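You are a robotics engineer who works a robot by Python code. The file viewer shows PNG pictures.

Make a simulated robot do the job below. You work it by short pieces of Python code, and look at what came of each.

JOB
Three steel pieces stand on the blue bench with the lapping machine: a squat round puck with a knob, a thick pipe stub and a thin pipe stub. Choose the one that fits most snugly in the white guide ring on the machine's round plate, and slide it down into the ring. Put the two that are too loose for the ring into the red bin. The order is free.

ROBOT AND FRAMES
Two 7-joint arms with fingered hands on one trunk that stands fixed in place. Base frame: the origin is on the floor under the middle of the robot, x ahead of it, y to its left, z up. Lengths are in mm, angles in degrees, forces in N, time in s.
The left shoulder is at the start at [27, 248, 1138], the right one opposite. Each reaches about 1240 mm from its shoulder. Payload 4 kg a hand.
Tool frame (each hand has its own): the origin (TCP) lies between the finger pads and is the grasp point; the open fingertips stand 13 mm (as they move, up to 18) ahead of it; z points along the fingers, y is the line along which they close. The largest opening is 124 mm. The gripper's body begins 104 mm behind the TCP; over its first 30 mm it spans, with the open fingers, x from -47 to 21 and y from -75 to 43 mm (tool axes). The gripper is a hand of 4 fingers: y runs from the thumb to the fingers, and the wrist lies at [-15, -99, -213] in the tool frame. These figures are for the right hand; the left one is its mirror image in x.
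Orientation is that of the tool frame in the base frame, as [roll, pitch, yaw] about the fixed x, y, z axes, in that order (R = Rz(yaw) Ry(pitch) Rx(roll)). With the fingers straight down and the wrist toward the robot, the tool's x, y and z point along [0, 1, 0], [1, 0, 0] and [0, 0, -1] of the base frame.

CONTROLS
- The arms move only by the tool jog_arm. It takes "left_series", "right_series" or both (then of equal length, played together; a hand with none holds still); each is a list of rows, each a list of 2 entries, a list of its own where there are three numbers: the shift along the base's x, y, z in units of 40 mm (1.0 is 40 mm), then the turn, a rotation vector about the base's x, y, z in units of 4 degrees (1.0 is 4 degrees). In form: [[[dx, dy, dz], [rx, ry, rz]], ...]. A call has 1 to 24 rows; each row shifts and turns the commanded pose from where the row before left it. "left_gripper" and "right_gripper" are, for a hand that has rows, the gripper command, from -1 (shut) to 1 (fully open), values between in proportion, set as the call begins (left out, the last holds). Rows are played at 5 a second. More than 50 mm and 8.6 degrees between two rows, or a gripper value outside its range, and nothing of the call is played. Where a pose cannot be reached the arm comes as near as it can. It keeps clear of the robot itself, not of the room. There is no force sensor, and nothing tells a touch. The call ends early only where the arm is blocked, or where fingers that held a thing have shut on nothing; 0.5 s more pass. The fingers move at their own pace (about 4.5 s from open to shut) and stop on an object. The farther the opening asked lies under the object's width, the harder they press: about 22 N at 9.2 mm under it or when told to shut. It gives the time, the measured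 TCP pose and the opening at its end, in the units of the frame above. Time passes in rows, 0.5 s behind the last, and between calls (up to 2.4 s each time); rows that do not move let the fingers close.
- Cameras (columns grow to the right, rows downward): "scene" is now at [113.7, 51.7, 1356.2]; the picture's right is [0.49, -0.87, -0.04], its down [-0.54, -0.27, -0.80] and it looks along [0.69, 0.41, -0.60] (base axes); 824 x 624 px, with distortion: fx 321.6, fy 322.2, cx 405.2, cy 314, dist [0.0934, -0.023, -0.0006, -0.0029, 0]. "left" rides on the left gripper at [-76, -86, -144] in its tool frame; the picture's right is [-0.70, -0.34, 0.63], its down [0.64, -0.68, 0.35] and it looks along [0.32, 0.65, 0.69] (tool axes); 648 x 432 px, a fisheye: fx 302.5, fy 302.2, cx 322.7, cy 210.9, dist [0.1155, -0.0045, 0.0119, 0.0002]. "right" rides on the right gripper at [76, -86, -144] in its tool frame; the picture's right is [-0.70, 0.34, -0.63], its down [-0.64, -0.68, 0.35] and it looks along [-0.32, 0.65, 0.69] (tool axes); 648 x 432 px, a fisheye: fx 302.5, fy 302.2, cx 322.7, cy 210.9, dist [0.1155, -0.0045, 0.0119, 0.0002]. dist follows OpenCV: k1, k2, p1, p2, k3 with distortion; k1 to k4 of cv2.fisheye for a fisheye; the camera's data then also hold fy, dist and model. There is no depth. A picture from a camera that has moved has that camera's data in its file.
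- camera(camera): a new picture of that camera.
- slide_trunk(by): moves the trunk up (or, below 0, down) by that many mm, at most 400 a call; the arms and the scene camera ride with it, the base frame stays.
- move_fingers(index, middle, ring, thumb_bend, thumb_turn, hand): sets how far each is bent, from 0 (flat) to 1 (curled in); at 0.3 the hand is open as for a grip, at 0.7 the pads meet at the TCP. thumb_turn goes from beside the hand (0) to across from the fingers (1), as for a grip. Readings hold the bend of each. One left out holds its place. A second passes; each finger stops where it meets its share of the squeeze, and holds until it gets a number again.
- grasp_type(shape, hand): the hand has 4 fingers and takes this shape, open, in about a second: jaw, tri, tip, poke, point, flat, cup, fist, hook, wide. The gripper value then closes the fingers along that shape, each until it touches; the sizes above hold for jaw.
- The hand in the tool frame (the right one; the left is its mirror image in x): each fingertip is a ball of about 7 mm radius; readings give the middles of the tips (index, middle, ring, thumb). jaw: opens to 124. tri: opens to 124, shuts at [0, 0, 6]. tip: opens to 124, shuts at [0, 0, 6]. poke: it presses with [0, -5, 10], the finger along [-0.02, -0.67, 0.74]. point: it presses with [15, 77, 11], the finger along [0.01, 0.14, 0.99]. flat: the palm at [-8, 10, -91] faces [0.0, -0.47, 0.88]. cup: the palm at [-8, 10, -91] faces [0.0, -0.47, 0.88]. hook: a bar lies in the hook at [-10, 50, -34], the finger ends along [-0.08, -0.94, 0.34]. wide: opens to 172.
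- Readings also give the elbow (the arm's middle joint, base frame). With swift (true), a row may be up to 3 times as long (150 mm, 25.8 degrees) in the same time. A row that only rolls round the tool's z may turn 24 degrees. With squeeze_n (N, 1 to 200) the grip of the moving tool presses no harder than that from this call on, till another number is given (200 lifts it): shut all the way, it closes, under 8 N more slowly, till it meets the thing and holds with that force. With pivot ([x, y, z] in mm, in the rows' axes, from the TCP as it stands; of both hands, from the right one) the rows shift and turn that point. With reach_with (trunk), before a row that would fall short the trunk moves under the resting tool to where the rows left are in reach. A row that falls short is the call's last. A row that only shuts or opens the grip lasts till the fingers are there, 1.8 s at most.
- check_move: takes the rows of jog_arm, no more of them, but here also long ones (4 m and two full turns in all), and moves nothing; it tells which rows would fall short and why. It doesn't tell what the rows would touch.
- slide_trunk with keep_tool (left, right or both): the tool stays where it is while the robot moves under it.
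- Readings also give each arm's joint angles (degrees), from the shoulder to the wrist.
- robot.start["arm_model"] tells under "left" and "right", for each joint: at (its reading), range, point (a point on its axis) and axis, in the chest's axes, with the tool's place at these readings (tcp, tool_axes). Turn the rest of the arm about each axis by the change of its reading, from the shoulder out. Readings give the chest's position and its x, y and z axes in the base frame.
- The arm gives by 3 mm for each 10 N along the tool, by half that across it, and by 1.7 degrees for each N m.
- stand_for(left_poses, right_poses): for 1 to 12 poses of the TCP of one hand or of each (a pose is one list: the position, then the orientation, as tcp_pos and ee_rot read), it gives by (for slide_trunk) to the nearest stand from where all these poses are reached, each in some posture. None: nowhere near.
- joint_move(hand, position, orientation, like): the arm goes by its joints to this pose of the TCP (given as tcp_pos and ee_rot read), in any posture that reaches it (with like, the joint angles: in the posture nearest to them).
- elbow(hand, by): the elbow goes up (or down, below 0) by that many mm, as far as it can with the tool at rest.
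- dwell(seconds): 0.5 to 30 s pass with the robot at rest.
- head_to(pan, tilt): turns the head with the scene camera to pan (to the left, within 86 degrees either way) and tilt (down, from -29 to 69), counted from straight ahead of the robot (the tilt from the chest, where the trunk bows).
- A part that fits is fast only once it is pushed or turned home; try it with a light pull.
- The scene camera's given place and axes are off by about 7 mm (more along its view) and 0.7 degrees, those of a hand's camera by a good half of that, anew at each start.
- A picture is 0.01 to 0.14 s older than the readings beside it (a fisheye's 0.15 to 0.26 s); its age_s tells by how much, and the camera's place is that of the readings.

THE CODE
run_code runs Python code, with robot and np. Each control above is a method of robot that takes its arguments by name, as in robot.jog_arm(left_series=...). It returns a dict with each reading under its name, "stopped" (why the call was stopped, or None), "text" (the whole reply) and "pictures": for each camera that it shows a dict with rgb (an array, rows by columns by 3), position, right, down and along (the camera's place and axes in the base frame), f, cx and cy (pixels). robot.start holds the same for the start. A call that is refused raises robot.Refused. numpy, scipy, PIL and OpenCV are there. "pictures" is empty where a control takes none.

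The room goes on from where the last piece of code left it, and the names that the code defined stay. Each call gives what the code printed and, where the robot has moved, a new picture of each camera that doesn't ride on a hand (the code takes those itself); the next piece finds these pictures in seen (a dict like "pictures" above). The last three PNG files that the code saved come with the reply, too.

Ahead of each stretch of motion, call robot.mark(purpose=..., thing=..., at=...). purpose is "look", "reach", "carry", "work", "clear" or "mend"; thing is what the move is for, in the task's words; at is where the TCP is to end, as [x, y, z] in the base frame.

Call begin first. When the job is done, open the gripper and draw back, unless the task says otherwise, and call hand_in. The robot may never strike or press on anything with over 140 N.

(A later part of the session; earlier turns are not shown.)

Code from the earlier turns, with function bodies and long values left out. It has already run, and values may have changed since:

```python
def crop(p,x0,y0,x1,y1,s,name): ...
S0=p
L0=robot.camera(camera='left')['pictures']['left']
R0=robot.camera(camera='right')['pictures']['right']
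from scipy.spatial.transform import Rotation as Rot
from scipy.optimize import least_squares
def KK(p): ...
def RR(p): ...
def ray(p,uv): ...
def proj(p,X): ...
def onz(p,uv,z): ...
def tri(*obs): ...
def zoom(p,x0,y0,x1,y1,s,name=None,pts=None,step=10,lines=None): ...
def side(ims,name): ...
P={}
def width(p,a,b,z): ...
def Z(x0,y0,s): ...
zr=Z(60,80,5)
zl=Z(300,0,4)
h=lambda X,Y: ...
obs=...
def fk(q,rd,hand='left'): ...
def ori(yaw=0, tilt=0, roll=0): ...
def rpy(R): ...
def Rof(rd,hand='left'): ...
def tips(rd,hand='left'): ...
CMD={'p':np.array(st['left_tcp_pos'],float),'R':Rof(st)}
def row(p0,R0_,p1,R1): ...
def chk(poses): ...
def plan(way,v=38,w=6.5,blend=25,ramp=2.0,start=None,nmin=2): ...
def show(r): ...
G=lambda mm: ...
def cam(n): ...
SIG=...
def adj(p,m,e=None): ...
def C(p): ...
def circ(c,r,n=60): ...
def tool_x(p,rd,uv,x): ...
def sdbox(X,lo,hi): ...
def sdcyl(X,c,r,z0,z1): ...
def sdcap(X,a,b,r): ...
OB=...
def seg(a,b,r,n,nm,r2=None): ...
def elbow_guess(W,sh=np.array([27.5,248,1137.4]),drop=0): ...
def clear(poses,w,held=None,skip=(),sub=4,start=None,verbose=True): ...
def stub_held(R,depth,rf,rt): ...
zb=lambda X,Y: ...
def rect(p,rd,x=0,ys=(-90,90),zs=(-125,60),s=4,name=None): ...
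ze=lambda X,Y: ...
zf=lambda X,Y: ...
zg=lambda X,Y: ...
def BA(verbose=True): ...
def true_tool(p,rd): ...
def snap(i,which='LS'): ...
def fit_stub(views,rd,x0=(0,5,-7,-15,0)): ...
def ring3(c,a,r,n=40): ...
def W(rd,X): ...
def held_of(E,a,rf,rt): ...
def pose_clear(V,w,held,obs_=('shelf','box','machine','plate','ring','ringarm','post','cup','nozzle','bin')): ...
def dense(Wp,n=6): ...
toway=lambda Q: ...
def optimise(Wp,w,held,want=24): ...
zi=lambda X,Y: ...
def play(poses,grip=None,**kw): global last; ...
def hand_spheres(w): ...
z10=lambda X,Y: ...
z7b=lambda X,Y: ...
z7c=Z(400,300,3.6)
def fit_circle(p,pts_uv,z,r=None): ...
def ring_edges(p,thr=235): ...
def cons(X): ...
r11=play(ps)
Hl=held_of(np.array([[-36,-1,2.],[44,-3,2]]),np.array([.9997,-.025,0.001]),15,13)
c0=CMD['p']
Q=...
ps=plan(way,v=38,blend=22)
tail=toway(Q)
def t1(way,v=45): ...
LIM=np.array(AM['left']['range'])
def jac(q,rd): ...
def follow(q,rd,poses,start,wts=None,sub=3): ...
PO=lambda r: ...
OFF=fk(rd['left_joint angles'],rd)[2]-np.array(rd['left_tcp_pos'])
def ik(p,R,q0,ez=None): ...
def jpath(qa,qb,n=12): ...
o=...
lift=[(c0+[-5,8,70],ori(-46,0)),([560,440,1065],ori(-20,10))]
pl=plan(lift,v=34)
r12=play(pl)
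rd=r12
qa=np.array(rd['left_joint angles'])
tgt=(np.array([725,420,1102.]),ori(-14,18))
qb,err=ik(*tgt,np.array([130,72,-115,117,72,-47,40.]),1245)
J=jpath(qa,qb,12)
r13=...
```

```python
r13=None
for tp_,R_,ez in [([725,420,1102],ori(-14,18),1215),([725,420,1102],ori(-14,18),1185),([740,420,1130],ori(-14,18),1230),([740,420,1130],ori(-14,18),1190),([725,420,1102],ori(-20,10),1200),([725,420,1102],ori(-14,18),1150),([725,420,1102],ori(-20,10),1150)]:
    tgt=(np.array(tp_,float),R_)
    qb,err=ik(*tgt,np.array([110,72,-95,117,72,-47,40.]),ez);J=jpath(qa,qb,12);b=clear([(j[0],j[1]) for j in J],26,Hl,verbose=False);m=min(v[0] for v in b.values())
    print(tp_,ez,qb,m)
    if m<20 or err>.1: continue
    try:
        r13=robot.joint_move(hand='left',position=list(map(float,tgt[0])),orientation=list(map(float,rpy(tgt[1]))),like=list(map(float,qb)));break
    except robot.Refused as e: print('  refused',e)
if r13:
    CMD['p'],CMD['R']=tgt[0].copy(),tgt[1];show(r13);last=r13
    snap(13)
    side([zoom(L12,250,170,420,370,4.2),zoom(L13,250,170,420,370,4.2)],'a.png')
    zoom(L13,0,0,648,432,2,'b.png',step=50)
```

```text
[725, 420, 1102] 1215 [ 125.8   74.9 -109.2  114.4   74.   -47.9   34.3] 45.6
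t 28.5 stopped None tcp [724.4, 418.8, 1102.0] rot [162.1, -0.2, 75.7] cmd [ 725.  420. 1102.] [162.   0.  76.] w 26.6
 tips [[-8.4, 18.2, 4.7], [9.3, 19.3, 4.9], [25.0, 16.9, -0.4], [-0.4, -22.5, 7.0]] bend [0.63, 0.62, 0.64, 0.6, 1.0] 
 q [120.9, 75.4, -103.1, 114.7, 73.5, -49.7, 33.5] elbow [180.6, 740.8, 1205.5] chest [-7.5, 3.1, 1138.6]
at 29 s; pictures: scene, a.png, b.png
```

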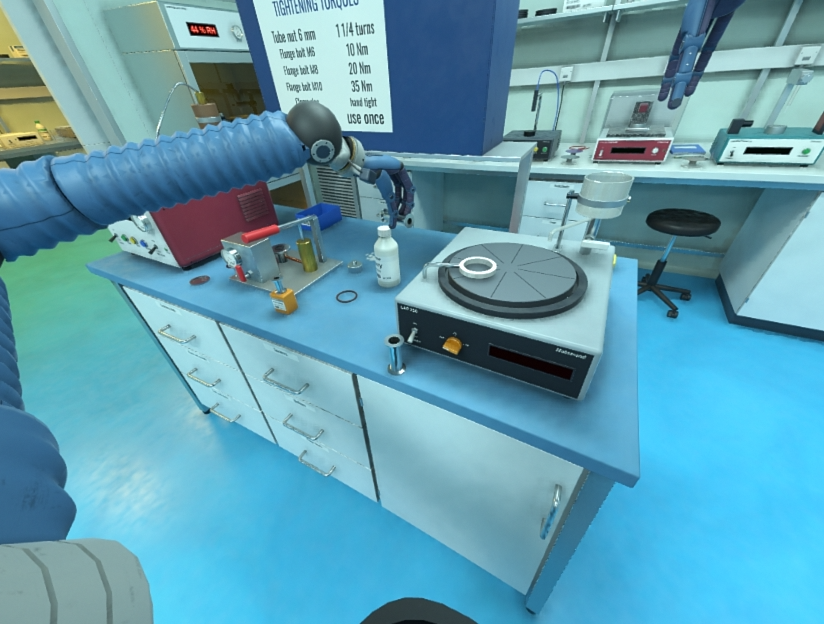

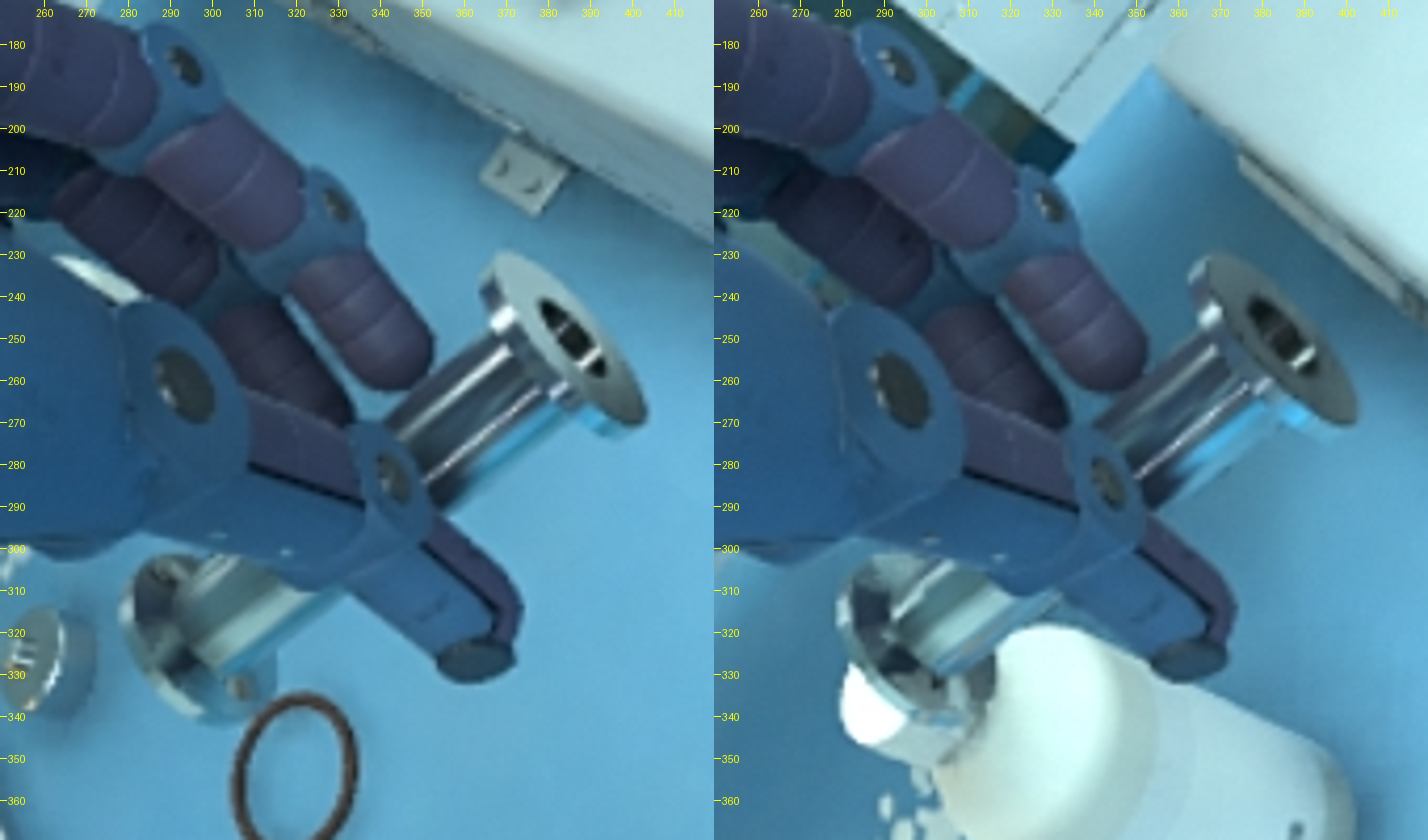

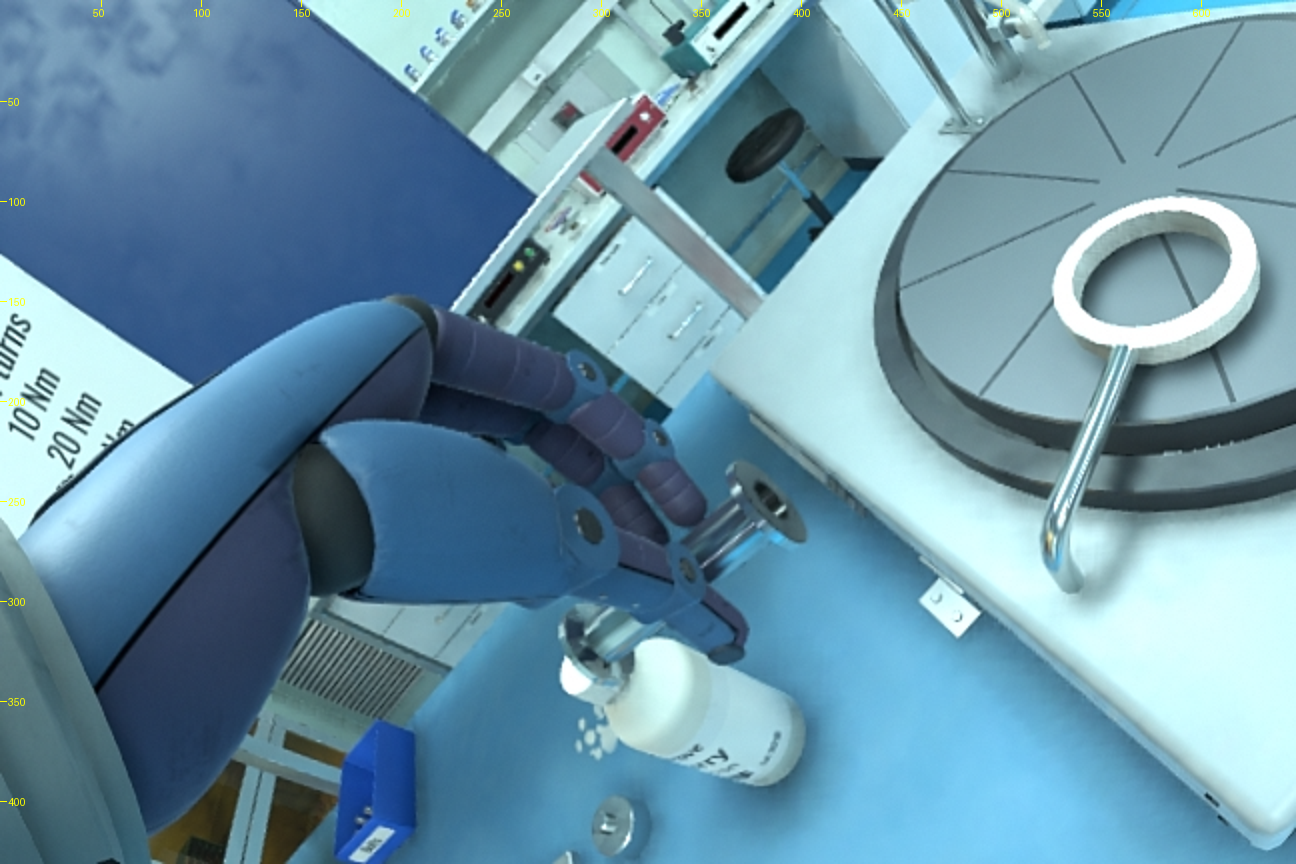

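```python
rd=r13
i_,o_=ring_edges(L13);a=fit_circle(L13,i_,P['ring'][2]);b=fit_circle(L13,o_,P['ring'][2]);print(len(i_),a,b)
obs['ring'].append((L13,tuple(proj(C(L13),(a[0]+b[0])/2))))
zoom(L13,220,0,500,220,5,'a.png',pts=proj(C(L13),[P[k] for k in ('shelf_front','shelf_back','mach_back_left','post_base','green','yellow')]))
side([zoom(L13,280,385,340,432,12),zoom(L13,520,50,640,190,6,pts=proj(C(L13),[P['plate_c']]))],'b.png')
Q[0]=[860,345,1078,-12,23,0]
ps=plan(toway(Q),v=34,blend=18);print(len(ps));_=clear(ps,26,Hl)
o=follow(rd['left_joint angles'],rd,ps+[([1072,263,880],ori(-8,0))],PO(rd));[print(q,e) for q,e in o[::4]+o[-1:]]
print(chk(ps)['text']);print(chk(toway(Q)+[([1072,263,880],ori(-8,0))])['text'])
```

```text
72 (array([ 717.6,  230.6, 1026. ]), np.float64(30.119458734163974), np.float64(0.19116121839173694)) (array([ 716.8,  231.4, 1026. ]), np.float64(37.23157090649587), np.float64(0.2654050319132278))
17
{'bin': (18.1, 'held', 16), 'machine': (22.2, 'thumb', 11), 'shelf': (24.0, 'palm', 11), 'box': (49.9, 'palm', 11), 'plate': (54.4, 'held', 6)} reach 925
[ 120.5   74.6 -103.2  113.9   73.2  -49.    34.2] [ 186.3  739.1 1205.2]
[ 115.2   62.4 -103.9  104.3   62.7  -42.6   45. ] [ 285.6  691.6 1224.9]
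[ 108.9   49.4 -102.3   91.2   50.2  -39.2   57.2] [ 383.9  618.7 1220. ]
[ 104.    37.6 -103.5   72.8   52.3  -34.3   56.2] [ 456.9  536.5 1199.8]
[ 101.7   28.5 -103.9   55.    83.8  -43.6   25.3] [ 499.1  464.3 1186.6]
[  97.4   24.6 -103.1   47.    89.   -47.3   18.4] [ 515.1  431.5 1152.6]
every row is in reach
left fingertips at the last pose, as now bent (base frame): [[1089.0, 252.0, 942.0], [1093.0, 269.0, 942.0], [1092.0, 286.0, 947.0], [1052.0, 266.0, 934.0]]
every row is in reach
left fingertips at the last pose, as now bent (base frame): [[1089.0, 252.0, 875.0], [1092.0, 269.0, 875.0], [1092.0, 285.0, 880.0], [1050.0, 266.0, 872.0]]
at 29 s; pictures: scene, a.png, b.png
```

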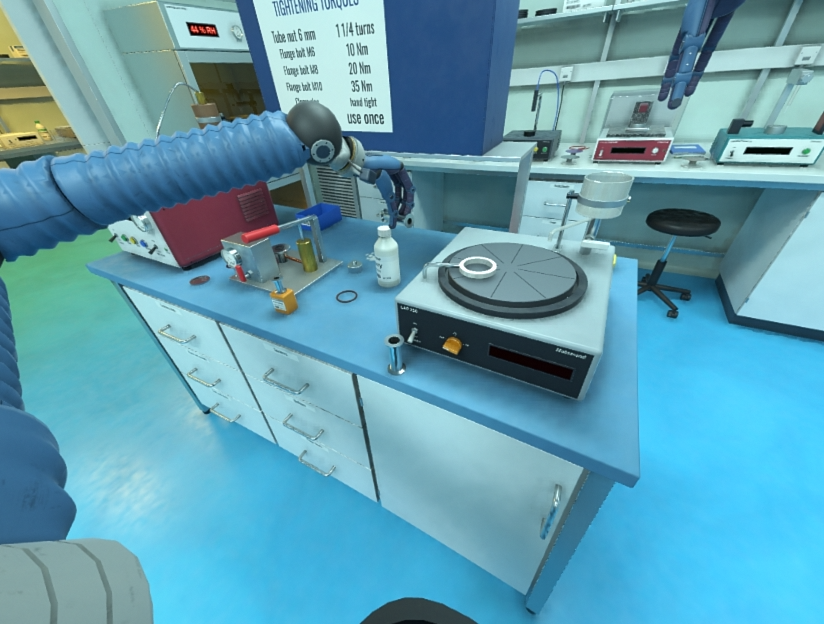

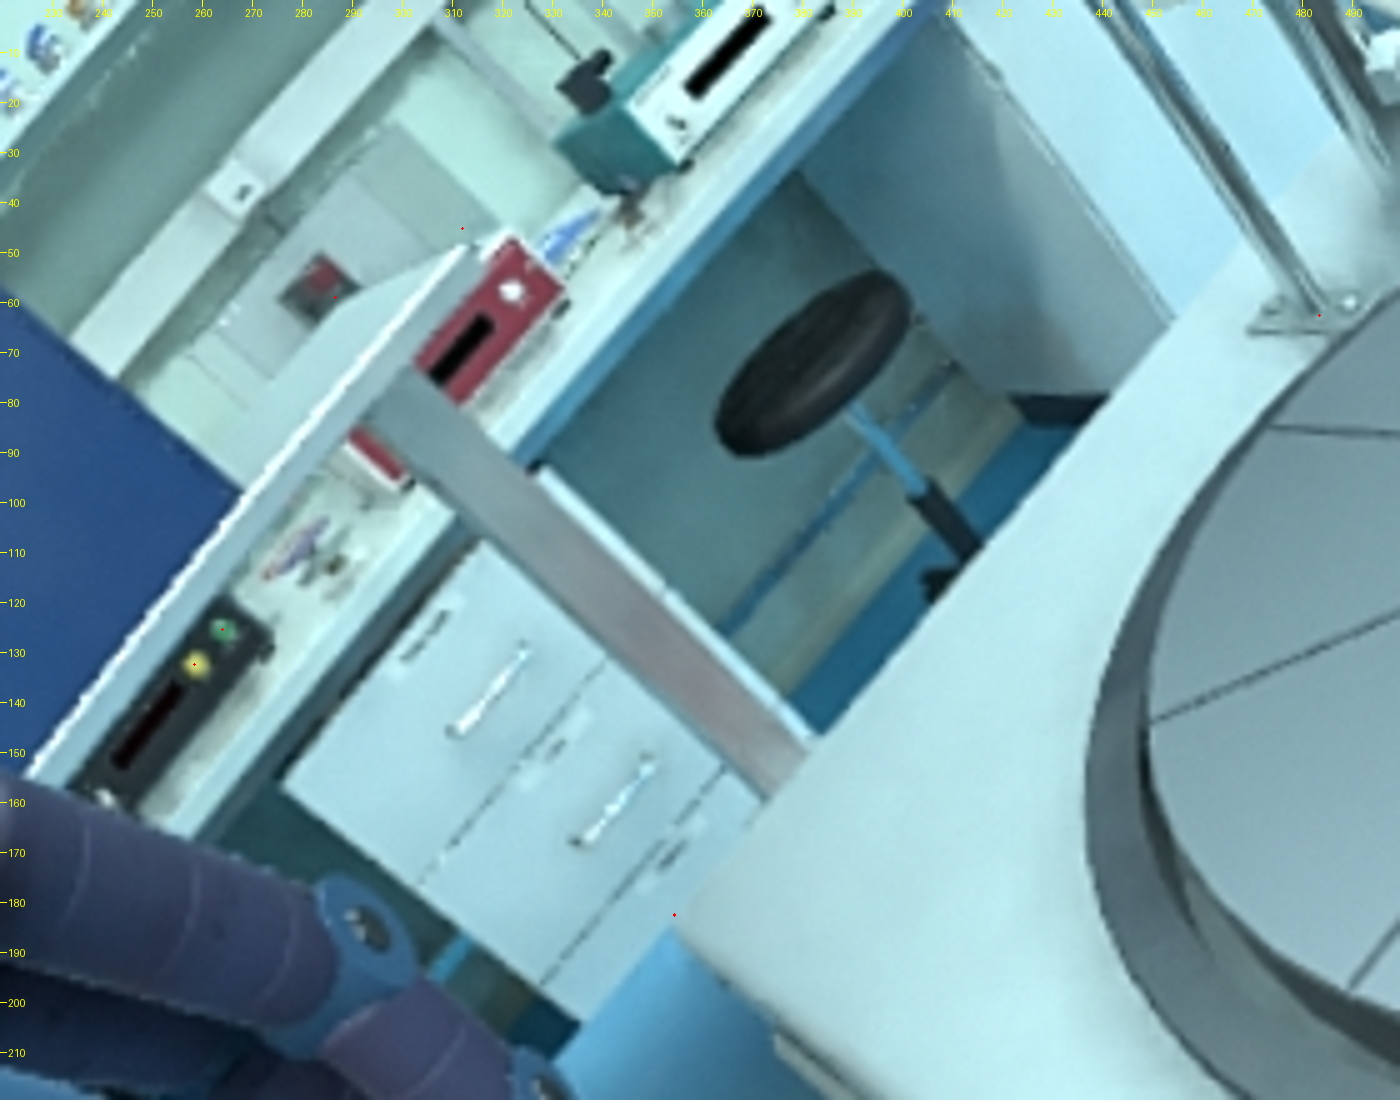

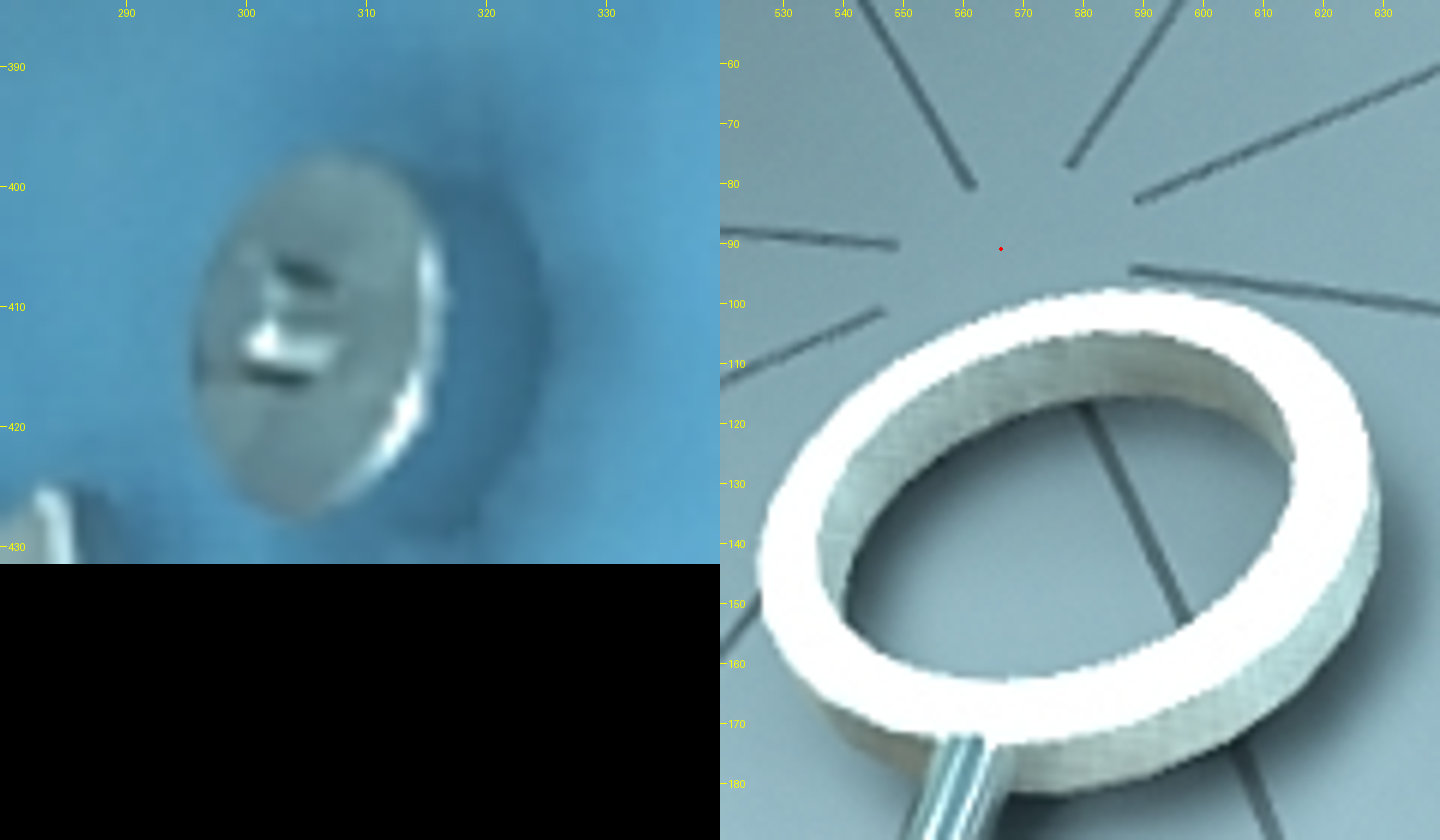

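```python
r14=play(ps)
snap(14,'LSR')
binrim=np.array([[1030,158,912],[1127,160,912],[1128,316,912],[1030,319,912],[1030,158,912.]])
def poly(Pn,n=10): return np.concatenate([np.linspace(Pn[i],Pn[i+1],n) for i in range(len(Pn)-1)])
zoom(L14,0,0,648,432,2,'a.png',step=50,lines=[proj(C(L14),poly(binrim))])
zoom(R14,0,0,324,300,3.5,'b.png',step=20)
zoom(S14,340,100,660,340,4,'c.png',step=20)
```

```text
t 32.4 stopped None tcp [1073.0, 262.5, 942.6] rot [173.1, -0.1, 82.0] cmd [1072.  263.  945.] [173.   0.  82.] w 25.9
 tips [[-8.4, 18.2, 4.7], [9.3, 19.3, 4.9], [25.0, 16.9, -0.4], [-0.4, -22.5, 7.0]] bend [0.63, 0.62, 0.64, 0.6, 1.0] 
 q [102.4, 28.8, -105.3, 55.8, 84.3, -42.9, 25.8] elbow [495.1, 468.6, 1191.8] chest [-6.0, 1.3, 1138.8]
at 32 s; pictures: scene, a.png, b.png, c.png
```

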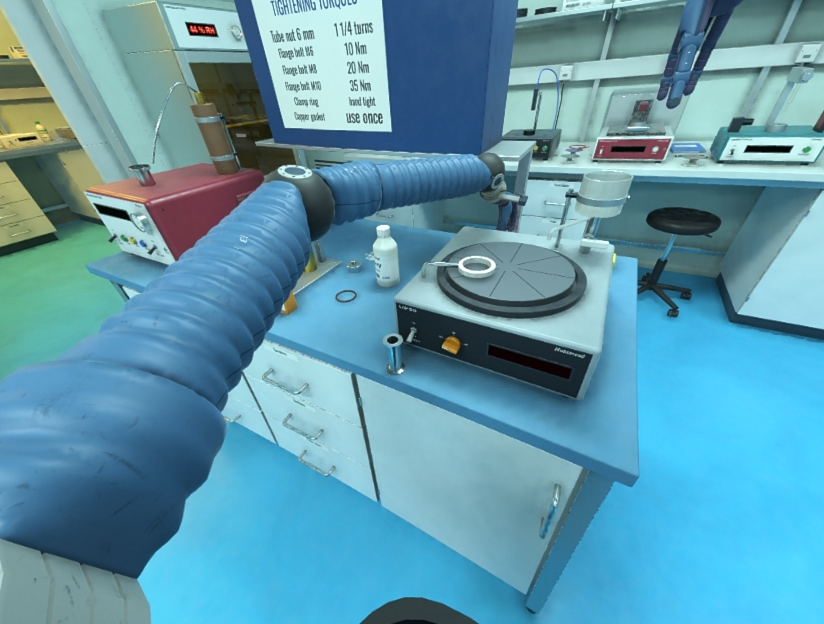

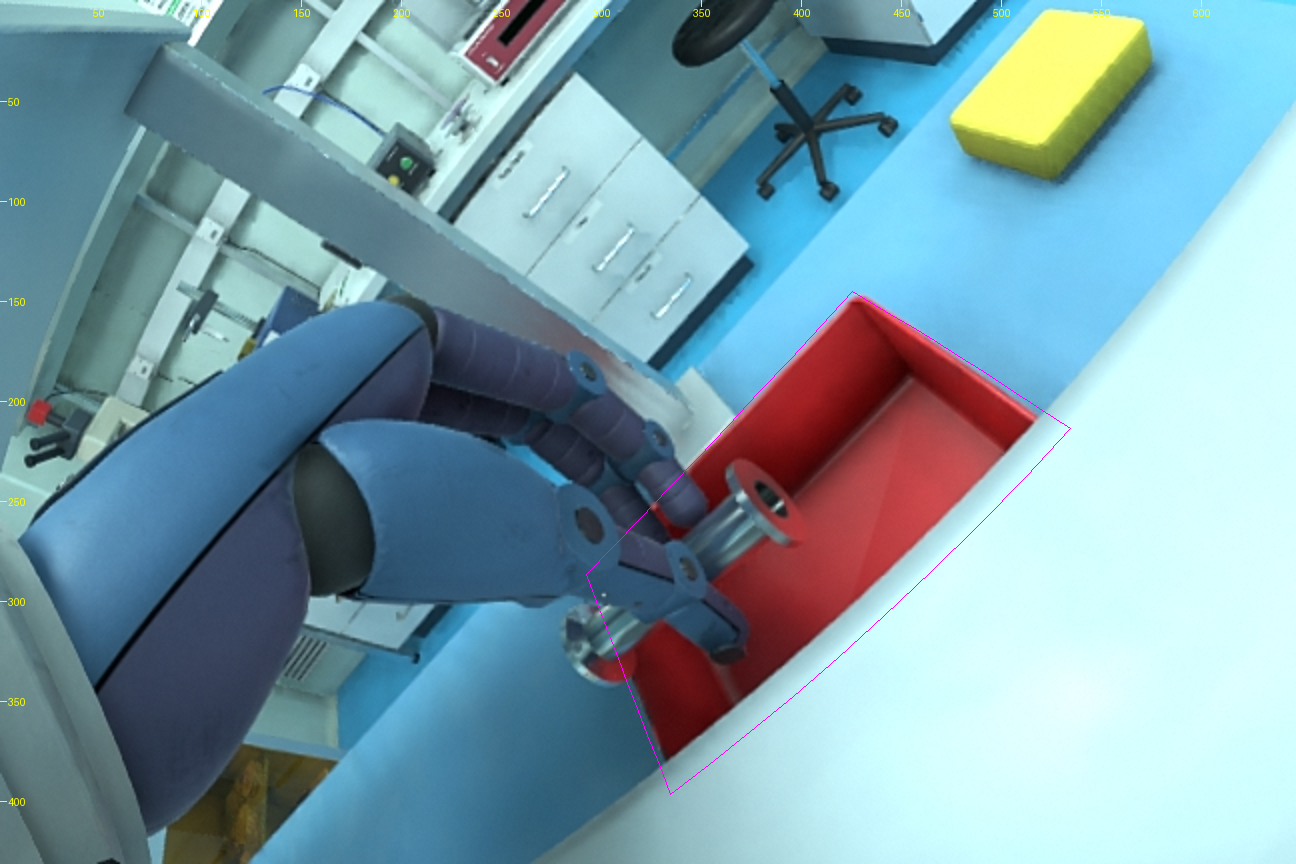

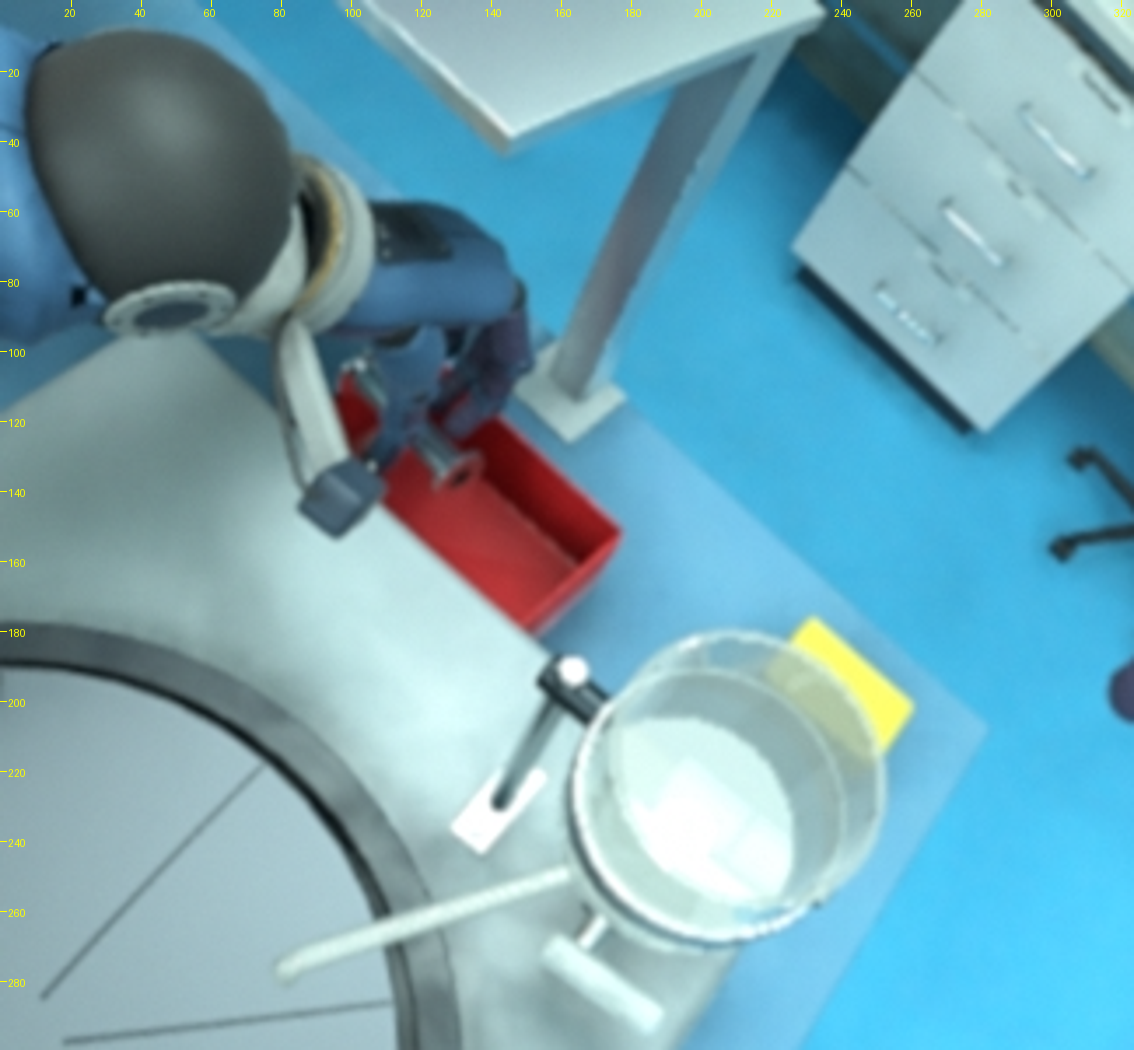

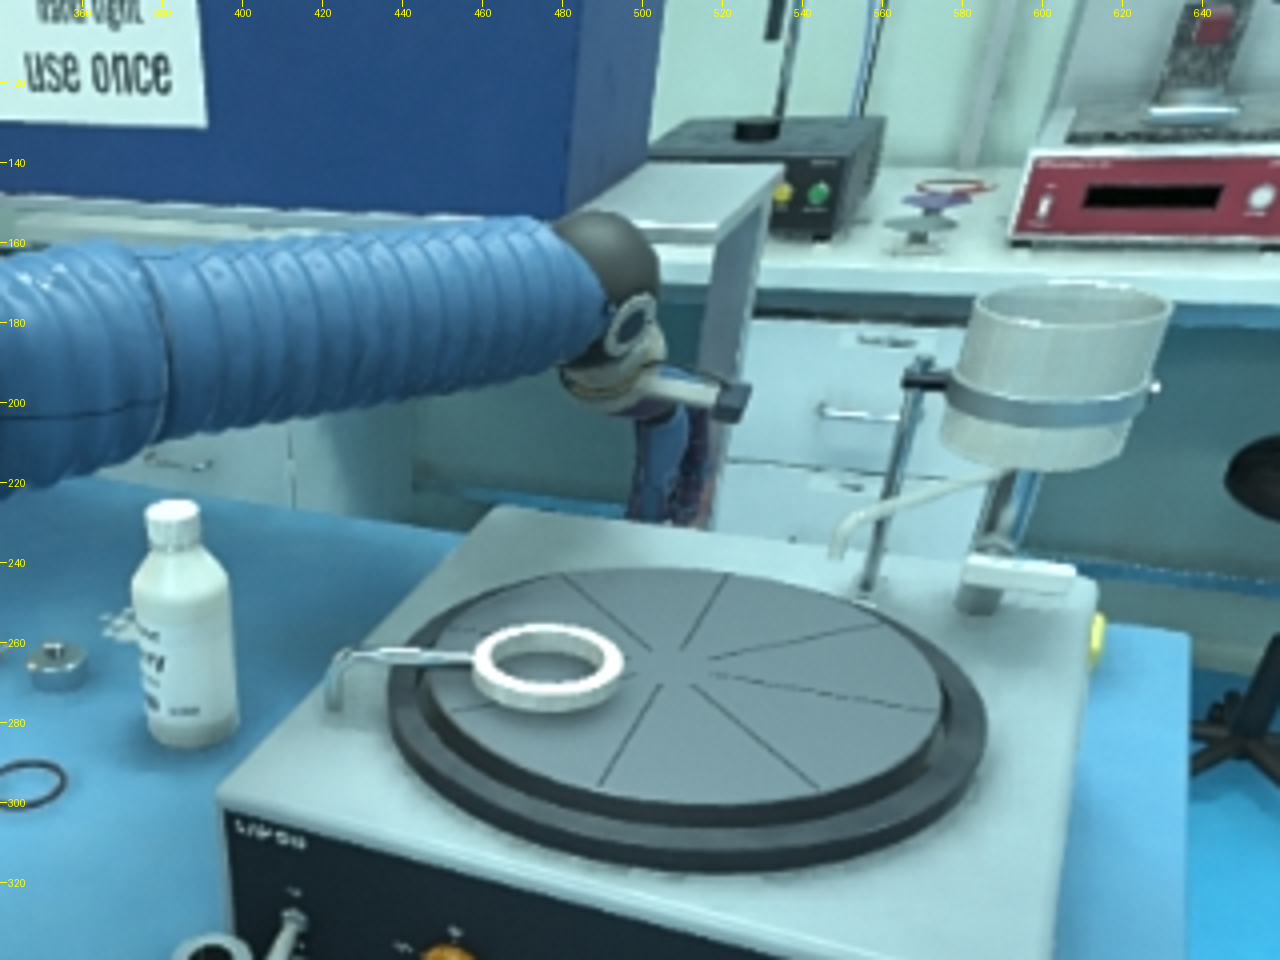

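```python
c14=C(L14);cR=C(R0)
print('rim',tri((c14,h(857,296)),(cR,zr(590,358))),'floor',tri((c14,h(907,375)),(cR,zr(525,405))))
print('floor pts',onz(c14,[h(907,375),h(1000,450),h(800,483),h(738,698),h(722,668)],853))
print('rim pts',onz(c14,[h(857,296),h(1035,418),h(690,468),h(665,757),h(632,680)],910))
print('machine edge',onz(c14,[h(1296,108),h(1035,420),h(850,600),h(665,762)],983))
OB['bin']=lambda X:np.min([sdbox(X,[1122,157,850],[1128,319,912]),sdbox(X,[1028,157,850],[1034,319,912]),sdbox(X,[1028,157,850],[1128,168,912]),sdbox(X,[1028,311,850],[1128,319,912])],axis=0)
for x,z,t in [(1072,880,0),(1070,880,0),(1072,884,2),(1074,886,3),(1070,876,-2)]:
    print(x,z,t);_=clear([([x,257,z],ori(-5,t))],26,Hl);_=clear([([x,257,z],ori(-5,t))],38,start=([x,257,z],ori(-5,t)))
zoom(L14,300,130,540,400,4.5,'a.png',step=20)
```

```text
rim (array([1127.7,  160.1,  909.1]), [0.9, 0.9]) floor (array([1108.5,  168.6,  880.1]), [2.0, 2.0])
floor pts [[1126.2  163.6  853. ]
 [1069.7  164.8  853. ]
 [1128.   231.2  853. ]
 [1070.1  310.4  853. ]
 [1086.   310.1  853. ]]
rim pts [[1125.7  160.   910. ]
 [1040.7  160.7  910. ]
 [1129.   252.4  910. ]
 [1042.6  316.7  910. ]
 [1074.7  316.7  910. ]]
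machine edge [[1004.1  105.5  983. ]
 [1005.6  178.6  983. ]
 [1006.4  219.9  983. ]
 [1006.   266.2  983. ]]
1072 880 0
{'bin': (1.4, 'fing', 0), 'machine': (14.3, 'flange', 0), 'shelf': (33.3, 'wrist', 0), 'ringarm': (39.6, 'forearm', 0), 'plate': (40.7, 'forearm', 0), 'box': (56.5, 'wrist', 0)} reach 949
{'bin': (-3.7, 'fing', 0), 'machine': (14.3, 'flange', 0), 'shelf': (36.4, 'wrist', 0), 'ringarm': (39.6, 'forearm', 0), 'plate': (40.7, 'forearm', 0)} reach 949
1070 880 0
{'bin': (3.3, 'fing', 0), 'machine': (13.9, 'flange', 0), 'shelf': (34.2, 'wrist', 0), 'ringarm': (40.5, 'forearm', 0), 'plate': (40.8, 'forearm', 0), 'box': (56.9, 'wrist', 0)} reach 947
{'bin': (-1.8, 'fing', 0), 'machine': (13.9, 'flange', 0), 'shelf': (38.0, 'wrist', 0), 'ringarm': (40.5, 'forearm', 0), 'plate': (40.8, 'forearm', 0)} reach 947
1072 884 2
{'bin': (4.0, 'fing', 0), 'machine': (15.3, 'flange', 0), 'shelf': (36.6, 'wrist', 0), 'plate': (41.6, 'forearm', 0), 'ringarm': (43.5, 'forearm', 0), 'box': (57.8, 'wrist', 0)} reach 941
{'bin': (-1.1, 'fing', 0), 'machine': (15.3, 'flange', 0), 'plate': (41.6, 'forearm', 0), 'shelf': (41.9, 'wrist', 0), 'ringarm': (43.5, 'forearm', 0)} reach 941
1074 886 3
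{'bin': (3.3, 'fing', 0), 'machine': (16.1, 'flange', 0), 'shelf': (37.3, 'wrist', 0), 'plate': (41.9, 'forearm', 0), 'ringarm': (44.5, 'forearm', 0), 'box': (58.1, 'wrist', 0)} reach 940
{'bin': (-1.1, 'fing', 0), 'machine': (16.1, 'flange', 0), 'plate': (41.9, 'forearm', 0), 'shelf': (43.1, 'wrist', 0), 'ringarm': (44.5, 'forearm', 0)} reach 940
1070 876 -2
{'bin': (-1.9, 'fing', 0), 'machine': (13.2, 'flange', 0), 'shelf': (30.4, 'wrist', 0), 'ringarm': (36.7, 'forearm', 0), 'plate': (39.8, 'forearm', 0), 'box': (55.6, 'wrist', 0)} reach 954
{'bin': (-4.5, 'fing', 0), 'machine': (13.2, 'flange', 0), 'shelf': (32.8, 'wrist', 0), 'ringarm': (36.7, 'forearm', 0), 'plate': (39.8, 'forearm', 0)} reach 954
at 32 s; pictures: a.png
```

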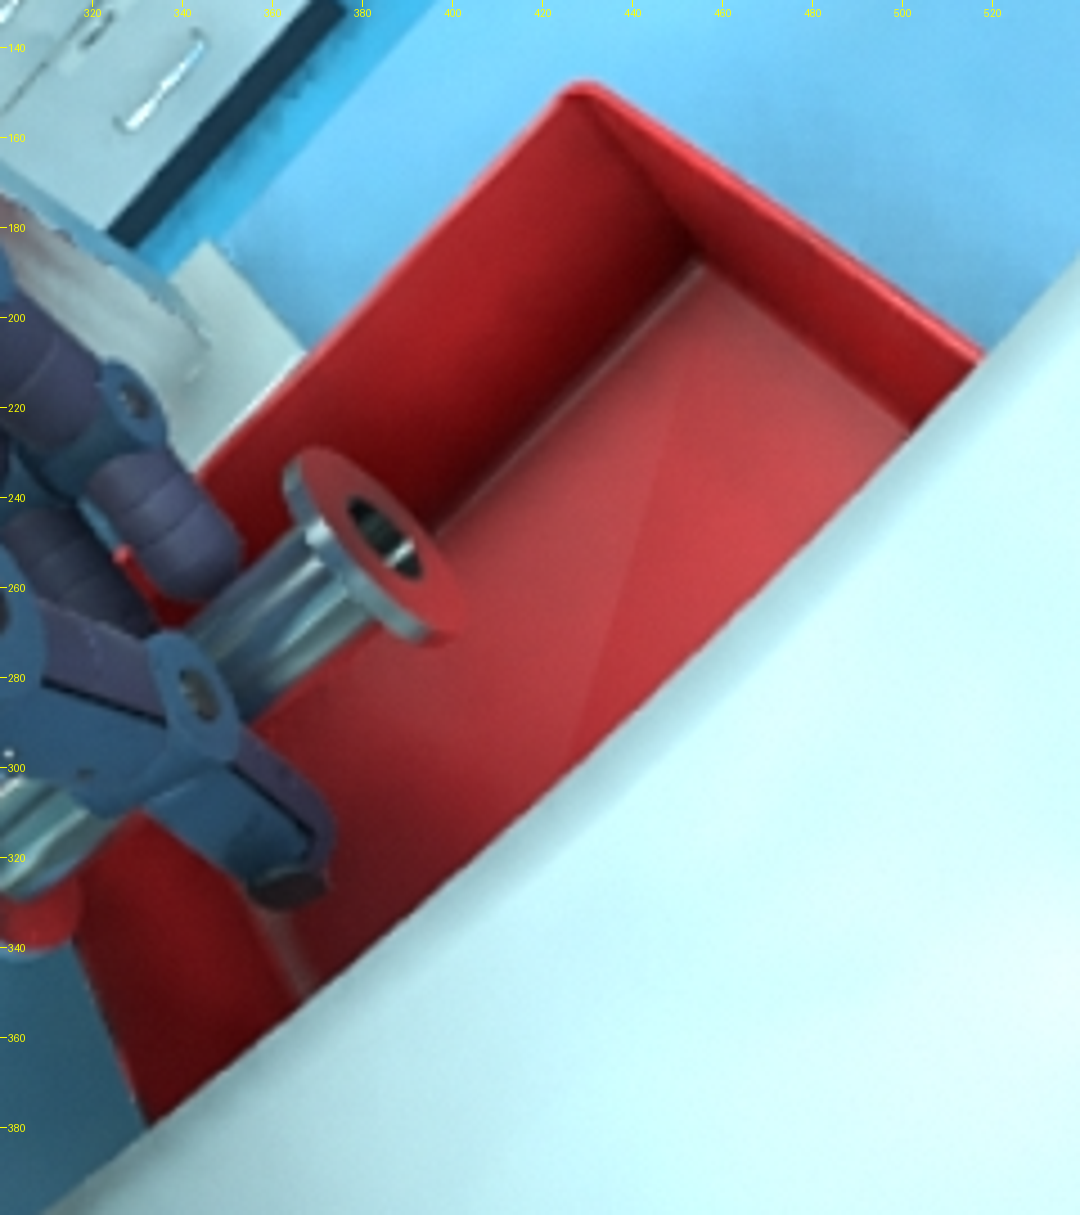

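```python
OB['bin']=lambda X:np.min([sdbox(X,[1125,157,850],[1129,319,910]),sdbox(X,[1026,157,850],[1030,319,910]),sdbox(X,[1026,158,850],[1129,164,910]),sdbox(X,[1026,312,850],[1129,318,910])],axis=0)
CMD['p']=np.array(r14['left_tcp_pos'])
ps=plan([([1070,257,920],ori(-5,3)),([1068,256,875],ori(-4,0))],v=18,blend=12);_=clear(ps,26,Hl)
r15=play(ps)
snap(15,'LR')
if not r15['stopped'] and abs(r15['left_tcp_pos'][2]-875)<4:
    robot.mark(purpose='clear',thing='thin pipe stub',at=[1000,275,1055])
    r16=play([(CMD['p'],CMD['R'])],grip=G(40))
    snap(16,'LR')
    side([zoom(L15,250,100,500,380,2.8),zoom(L16,250,100,500,380,2.8)],'a.png')
    side([zoom(R15,20,20,200,200,4),zoom(R16,20,20,200,200,4)],'b.png')
```

```text
{'bin': (4.9, 'fing', 5), 'machine': (8.6, 'flange', 5), 'shelf': (32.6, 'wrist', 2), 'plate': (36.3, 'forearm', 5), 'ringarm': (37.8, 'forearm', 5), 'box': (56.3, 'wrist', 0), 'post': (59.4, 'cam', 5)} reach 945
t 34.2 stopped None tcp [1067.1, 255.3, 875.5] rot [179.9, 0.1, 86.1] cmd [1068.  256.  875.] [180.   0.  86.] w 25.7
 tips [[-8.2, 17.8, 4.9], [9.3, 19.3, 4.9], [25.0, 16.9, -0.4], [-0.4, -22.5, 7.0]] bend [0.63, 0.62, 0.64, 0.6, 1.0] 
 q [98.7, 25.0, -106.2, 50.3, 85.8, -46.7, 27.4] elbow [512.1, 434.8, 1159.8] chest [-6.1, 1.6, 1138.2]
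t 35.7 stopped None tcp [1067.6, 255.6, 876.2] rot [179.7, 0.1, 86.0] cmd [1068.  256.  875.] [180.   0.  86.] w 38.8
 tips [[-7.9, 26.8, 5.0], [9.3, 29.5, 4.8], [25.5, 26.8, -0.2], [-0.2, -26.3, 6.7]] bend [0.57, 0.56, 0.57, 0.59, 1.0] 
 q [98.8, 25.1, -106.3, 50.5, 85.6, -46.5, 27.6] elbow [510.4, 436.6, 1162.2] chest [-6.3, 1.7, 1138.2]
at 36 s; pictures: scene, a.png, b.png
```

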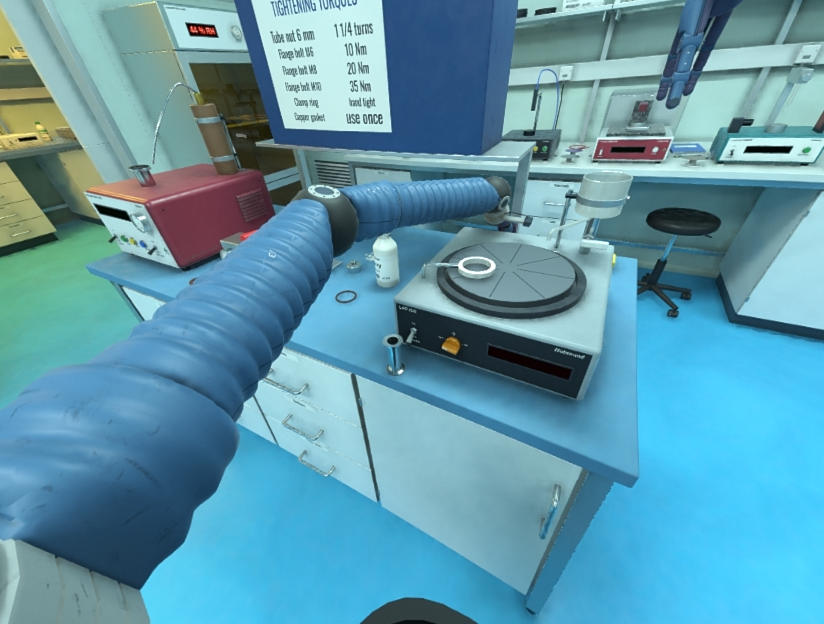

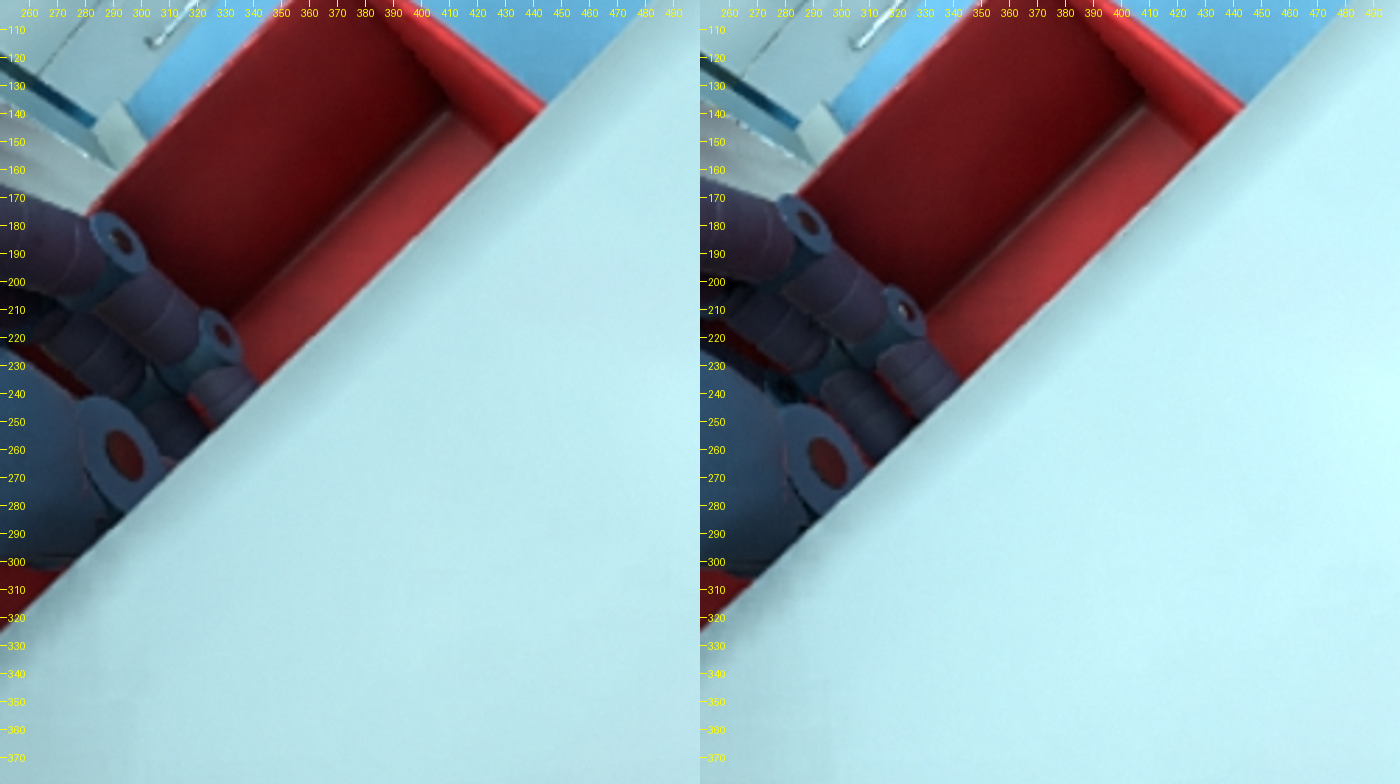

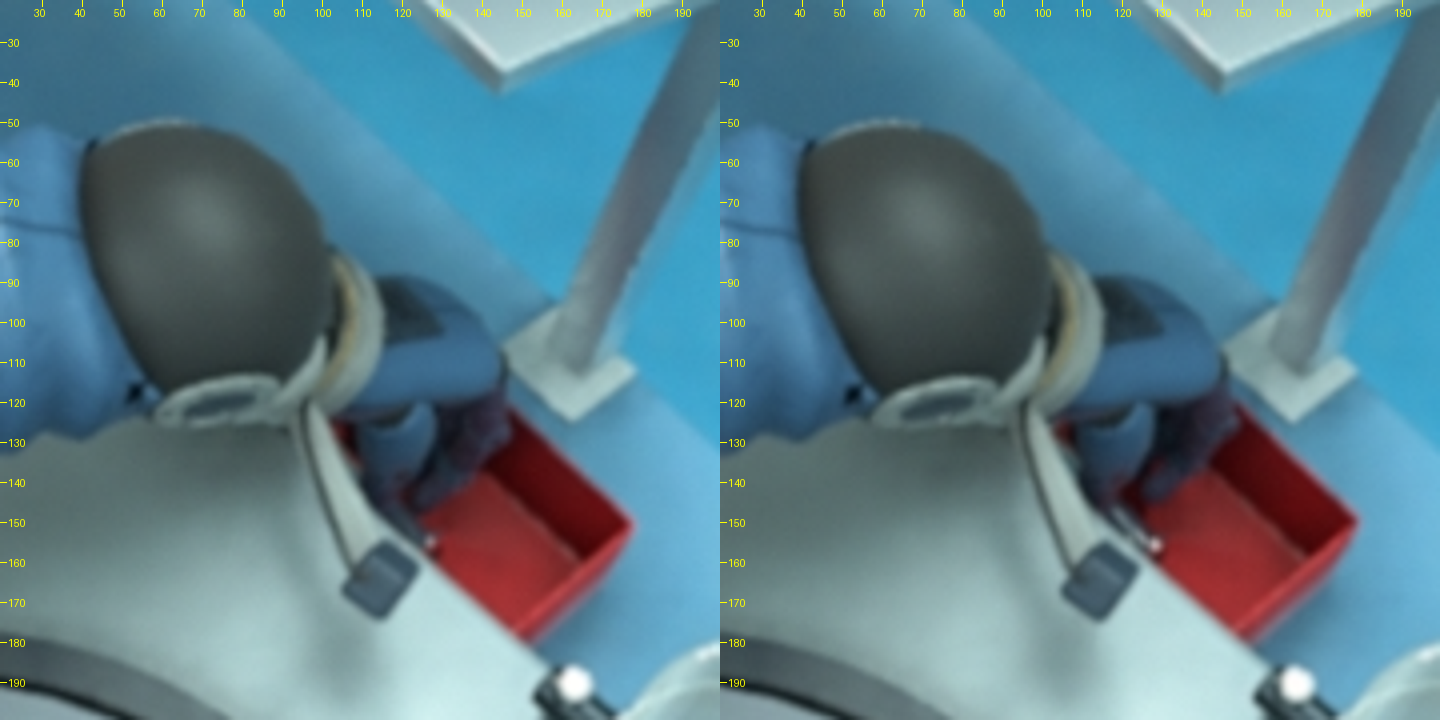

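```python
ps=plan([([1068,257,925],ori(-5,3)),([1069,261,965],ori(-7,12))],v=26,blend=12);_=clear(ps,40)
r17=play(ps)
snap(17,'LR')
side([zoom(L17,280,130,560,420,2.8),zoom(R17,20,20,200,200,4)],'a.png')
obs['switch_tip'].append((L7,z7c(528,75)))
obs['plate_c'].append((L13,Z(520-120,50,6)(1012,256)));obs['green'].append((L13,Z(220,0,5)(223,630)));obs['yellow'].append((L13,Z(220,0,5)(196,665)));obs['shelf_front'].append((L13,Z(220,0,5)(462,243)))
obs['puck']=[(S0,(354.2,264.3)),(L0,(338.7,197.5)),(L7,z7b(935,132)),(L13,Z(280,385,12)(315,333))]
obs['pump_corner'].append((L13,Z(280,385,12)(48,487)))
obs['bin_fr']=[(L14,h(857,296)),(R0,zr(590,358)),(L0,zl(488,38))];SIG['bin_fr']=1.2
BA(verbose=['switch_tip','switch_base','thick_top','thick_bot','ring','plate_c','puck','shelf_front','bin_fr','panel_tl','oring','pump_corner','cap'])
```

```text
{'bin': (0.1, 'thumb', 0), 'machine': (9.9, 'flange', 0), 'shelf': (32.9, 'wrist', 2), 'plate': (37.4, 'forearm', 0), 'ringarm': (38.7, 'forearm', 0), 'post': (59.3, 'cam', 1)} reach 944
t 37.4 stopped None tcp [1066.7, 261.3, 967.2] rot [167.8, -0.2, 83.1] cmd [1069.  261.  965.] [168.   0.  83.] w 40.2
 tips [[-7.9, 26.8, 5.0], [9.7, 28.6, 4.3], [25.5, 26.8, -0.2], [0.3, -28.9, 7.6]] bend [0.57, 0.57, 0.57, 0.57, 1.0] 
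 q [104.1, 31.4, -106.2, 61.8, 76.1, -39.8, 35.2] elbow [483.7, 489.0, 1205.3] chest [-6.1, 2.5, 1139.3]
cost 25.878841965397168 166 {'S': [-0.87, -1.31, 7.28, -0.66, 0.05, -0.87], 'L': [-0.42, -3.17, 1.81, 0.05, -0.04, 0.01], 'R': [3.19, -0.22, 2.15, 0.13, -0.36, 0.02]}
{'S0': [0.37, 0.43, -0.38, -0.01, -0.03, -0.05], 'L0': [-0.33, 0.07, 0.11, -0.04, -0.02, -0.0], 'R0': [0.03, -0.5, 0.05, 0.04, 0.0, 0.03], 'L13': [0.33, -0.38, 0.45, 0.04, 0.02, -0.01], 'L7': [0.68, 0.28, 0.12, 0.0, 0.02, -0.02], 'L1': [-0.79, 0.16, -0.03, 0.01, 0.0, -0.01], 'L2': [0.31, 0.04, 0.18, 0.0, 0.02, 0.0], 'L8': [-0.71, -0.43, -0.74, -0.04, -0.05, 0.05], 'S8': [-0.02, 0.05, 0.01, -0.0, -0.0, -0.0], 'S7': [-0.09, 0.17, 0.03, -0.02, -0.0, -0.02], 'L14': [0.16, 0.09, 0.14, -0.0, 0.01, -0.0], 'S1': [-0.0, 0.0, 0.0, -0.0, 0.0, 0.0], 'S2': [-0.0, 0.0, -0.0, -0.0, -0.0, -0.0]}
fix [('L0', [-0.3, -0.1]), ('L0', [-0.6, -0.4]), ('L1', [1.0, 0.0]), ('L1', [1.0, 0.3]), ('L2', [0.3, -1.0]), ('L2', [-0.6, 0.4]), ('R0', [1.3, -0.9]), ('R0', [-1.1, -0.3]), ('S0', [0.1, 0.6]), ('S0', [0.6, -0.2]), ('S0', [0.7, -0.0]), ('S1', [-0.1, 0.4]), ('S1', [-0.0, 0.0]), ('S2', [-0.2, 0.4]), ('S2', [-0.4, 0.1]), ('S8', [0.1, -0.3]), ('S8', [0.1, -0.5]), ('L8', [-1.2, -0.1]), ('L8', [-0.1, 1.3])]
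shelf_front [1044.6  246.2 1162.6] +- [3.  1.6 1.7] [1.0, 0.3, 0.4]
plate_c [ 757.9  174.6 1011.6] +- [1.9 1.1 1.6] [0.3, 0.4, 0.1, 0.3]
switch_tip [561.1 314.8 908.2] +- [2.  1.  3.2] [0.6, 0.9, 0.9, 0.9]
switch_base [585.4 314.6 917.4] +- [1.8 0.9 2.2] [0.2, 0.7, 0.4]
pump_corner [867.3 734.7 863.2] +- [3.4 3.  3.4] [0.4, 0.2, 0.4, 0.2]
thick_top [526.8 329.6 930.9] +- [1.1 0.8 1.3] [0.2, 0.1, 0.2, 0.1, 0.5, 0.0, 0.2]
ring [ 718.2  229.8 1025.9] +- [1.6 0.9 1.4] [0.3, 0.2, 0.1, 0.2, 0.1]
puck [849.6 671.6 872.6] +- [3.2 2.6 3.2] [0.4, 0.3, 0.1, 0.2]
thick_bot [526.9 329.5 851.8] +- [1.1 0.8 1.5] [0.1, 0.5, 0.4, 0.4]
oring [709.6 600.4 852. ] +- [1.9 1.6 2. ] [0.4, 0.1, 0.3]
cap [ 828.   526.3 1023.4] +- [5.6 2.8 2.9] [0.6, 0.5, 0.6]
panel_tl [588.4 354.4 977. ] +- [1.2 0.7 1.3] [0.4, 0.3, 0.4, 0.1]
bin_fr [1126.2  160.1  910.1] +- [5.2 1.6 5.3] [0.3, 0.6, 0.4]
at 37 s; pictures: scene, a.png
```

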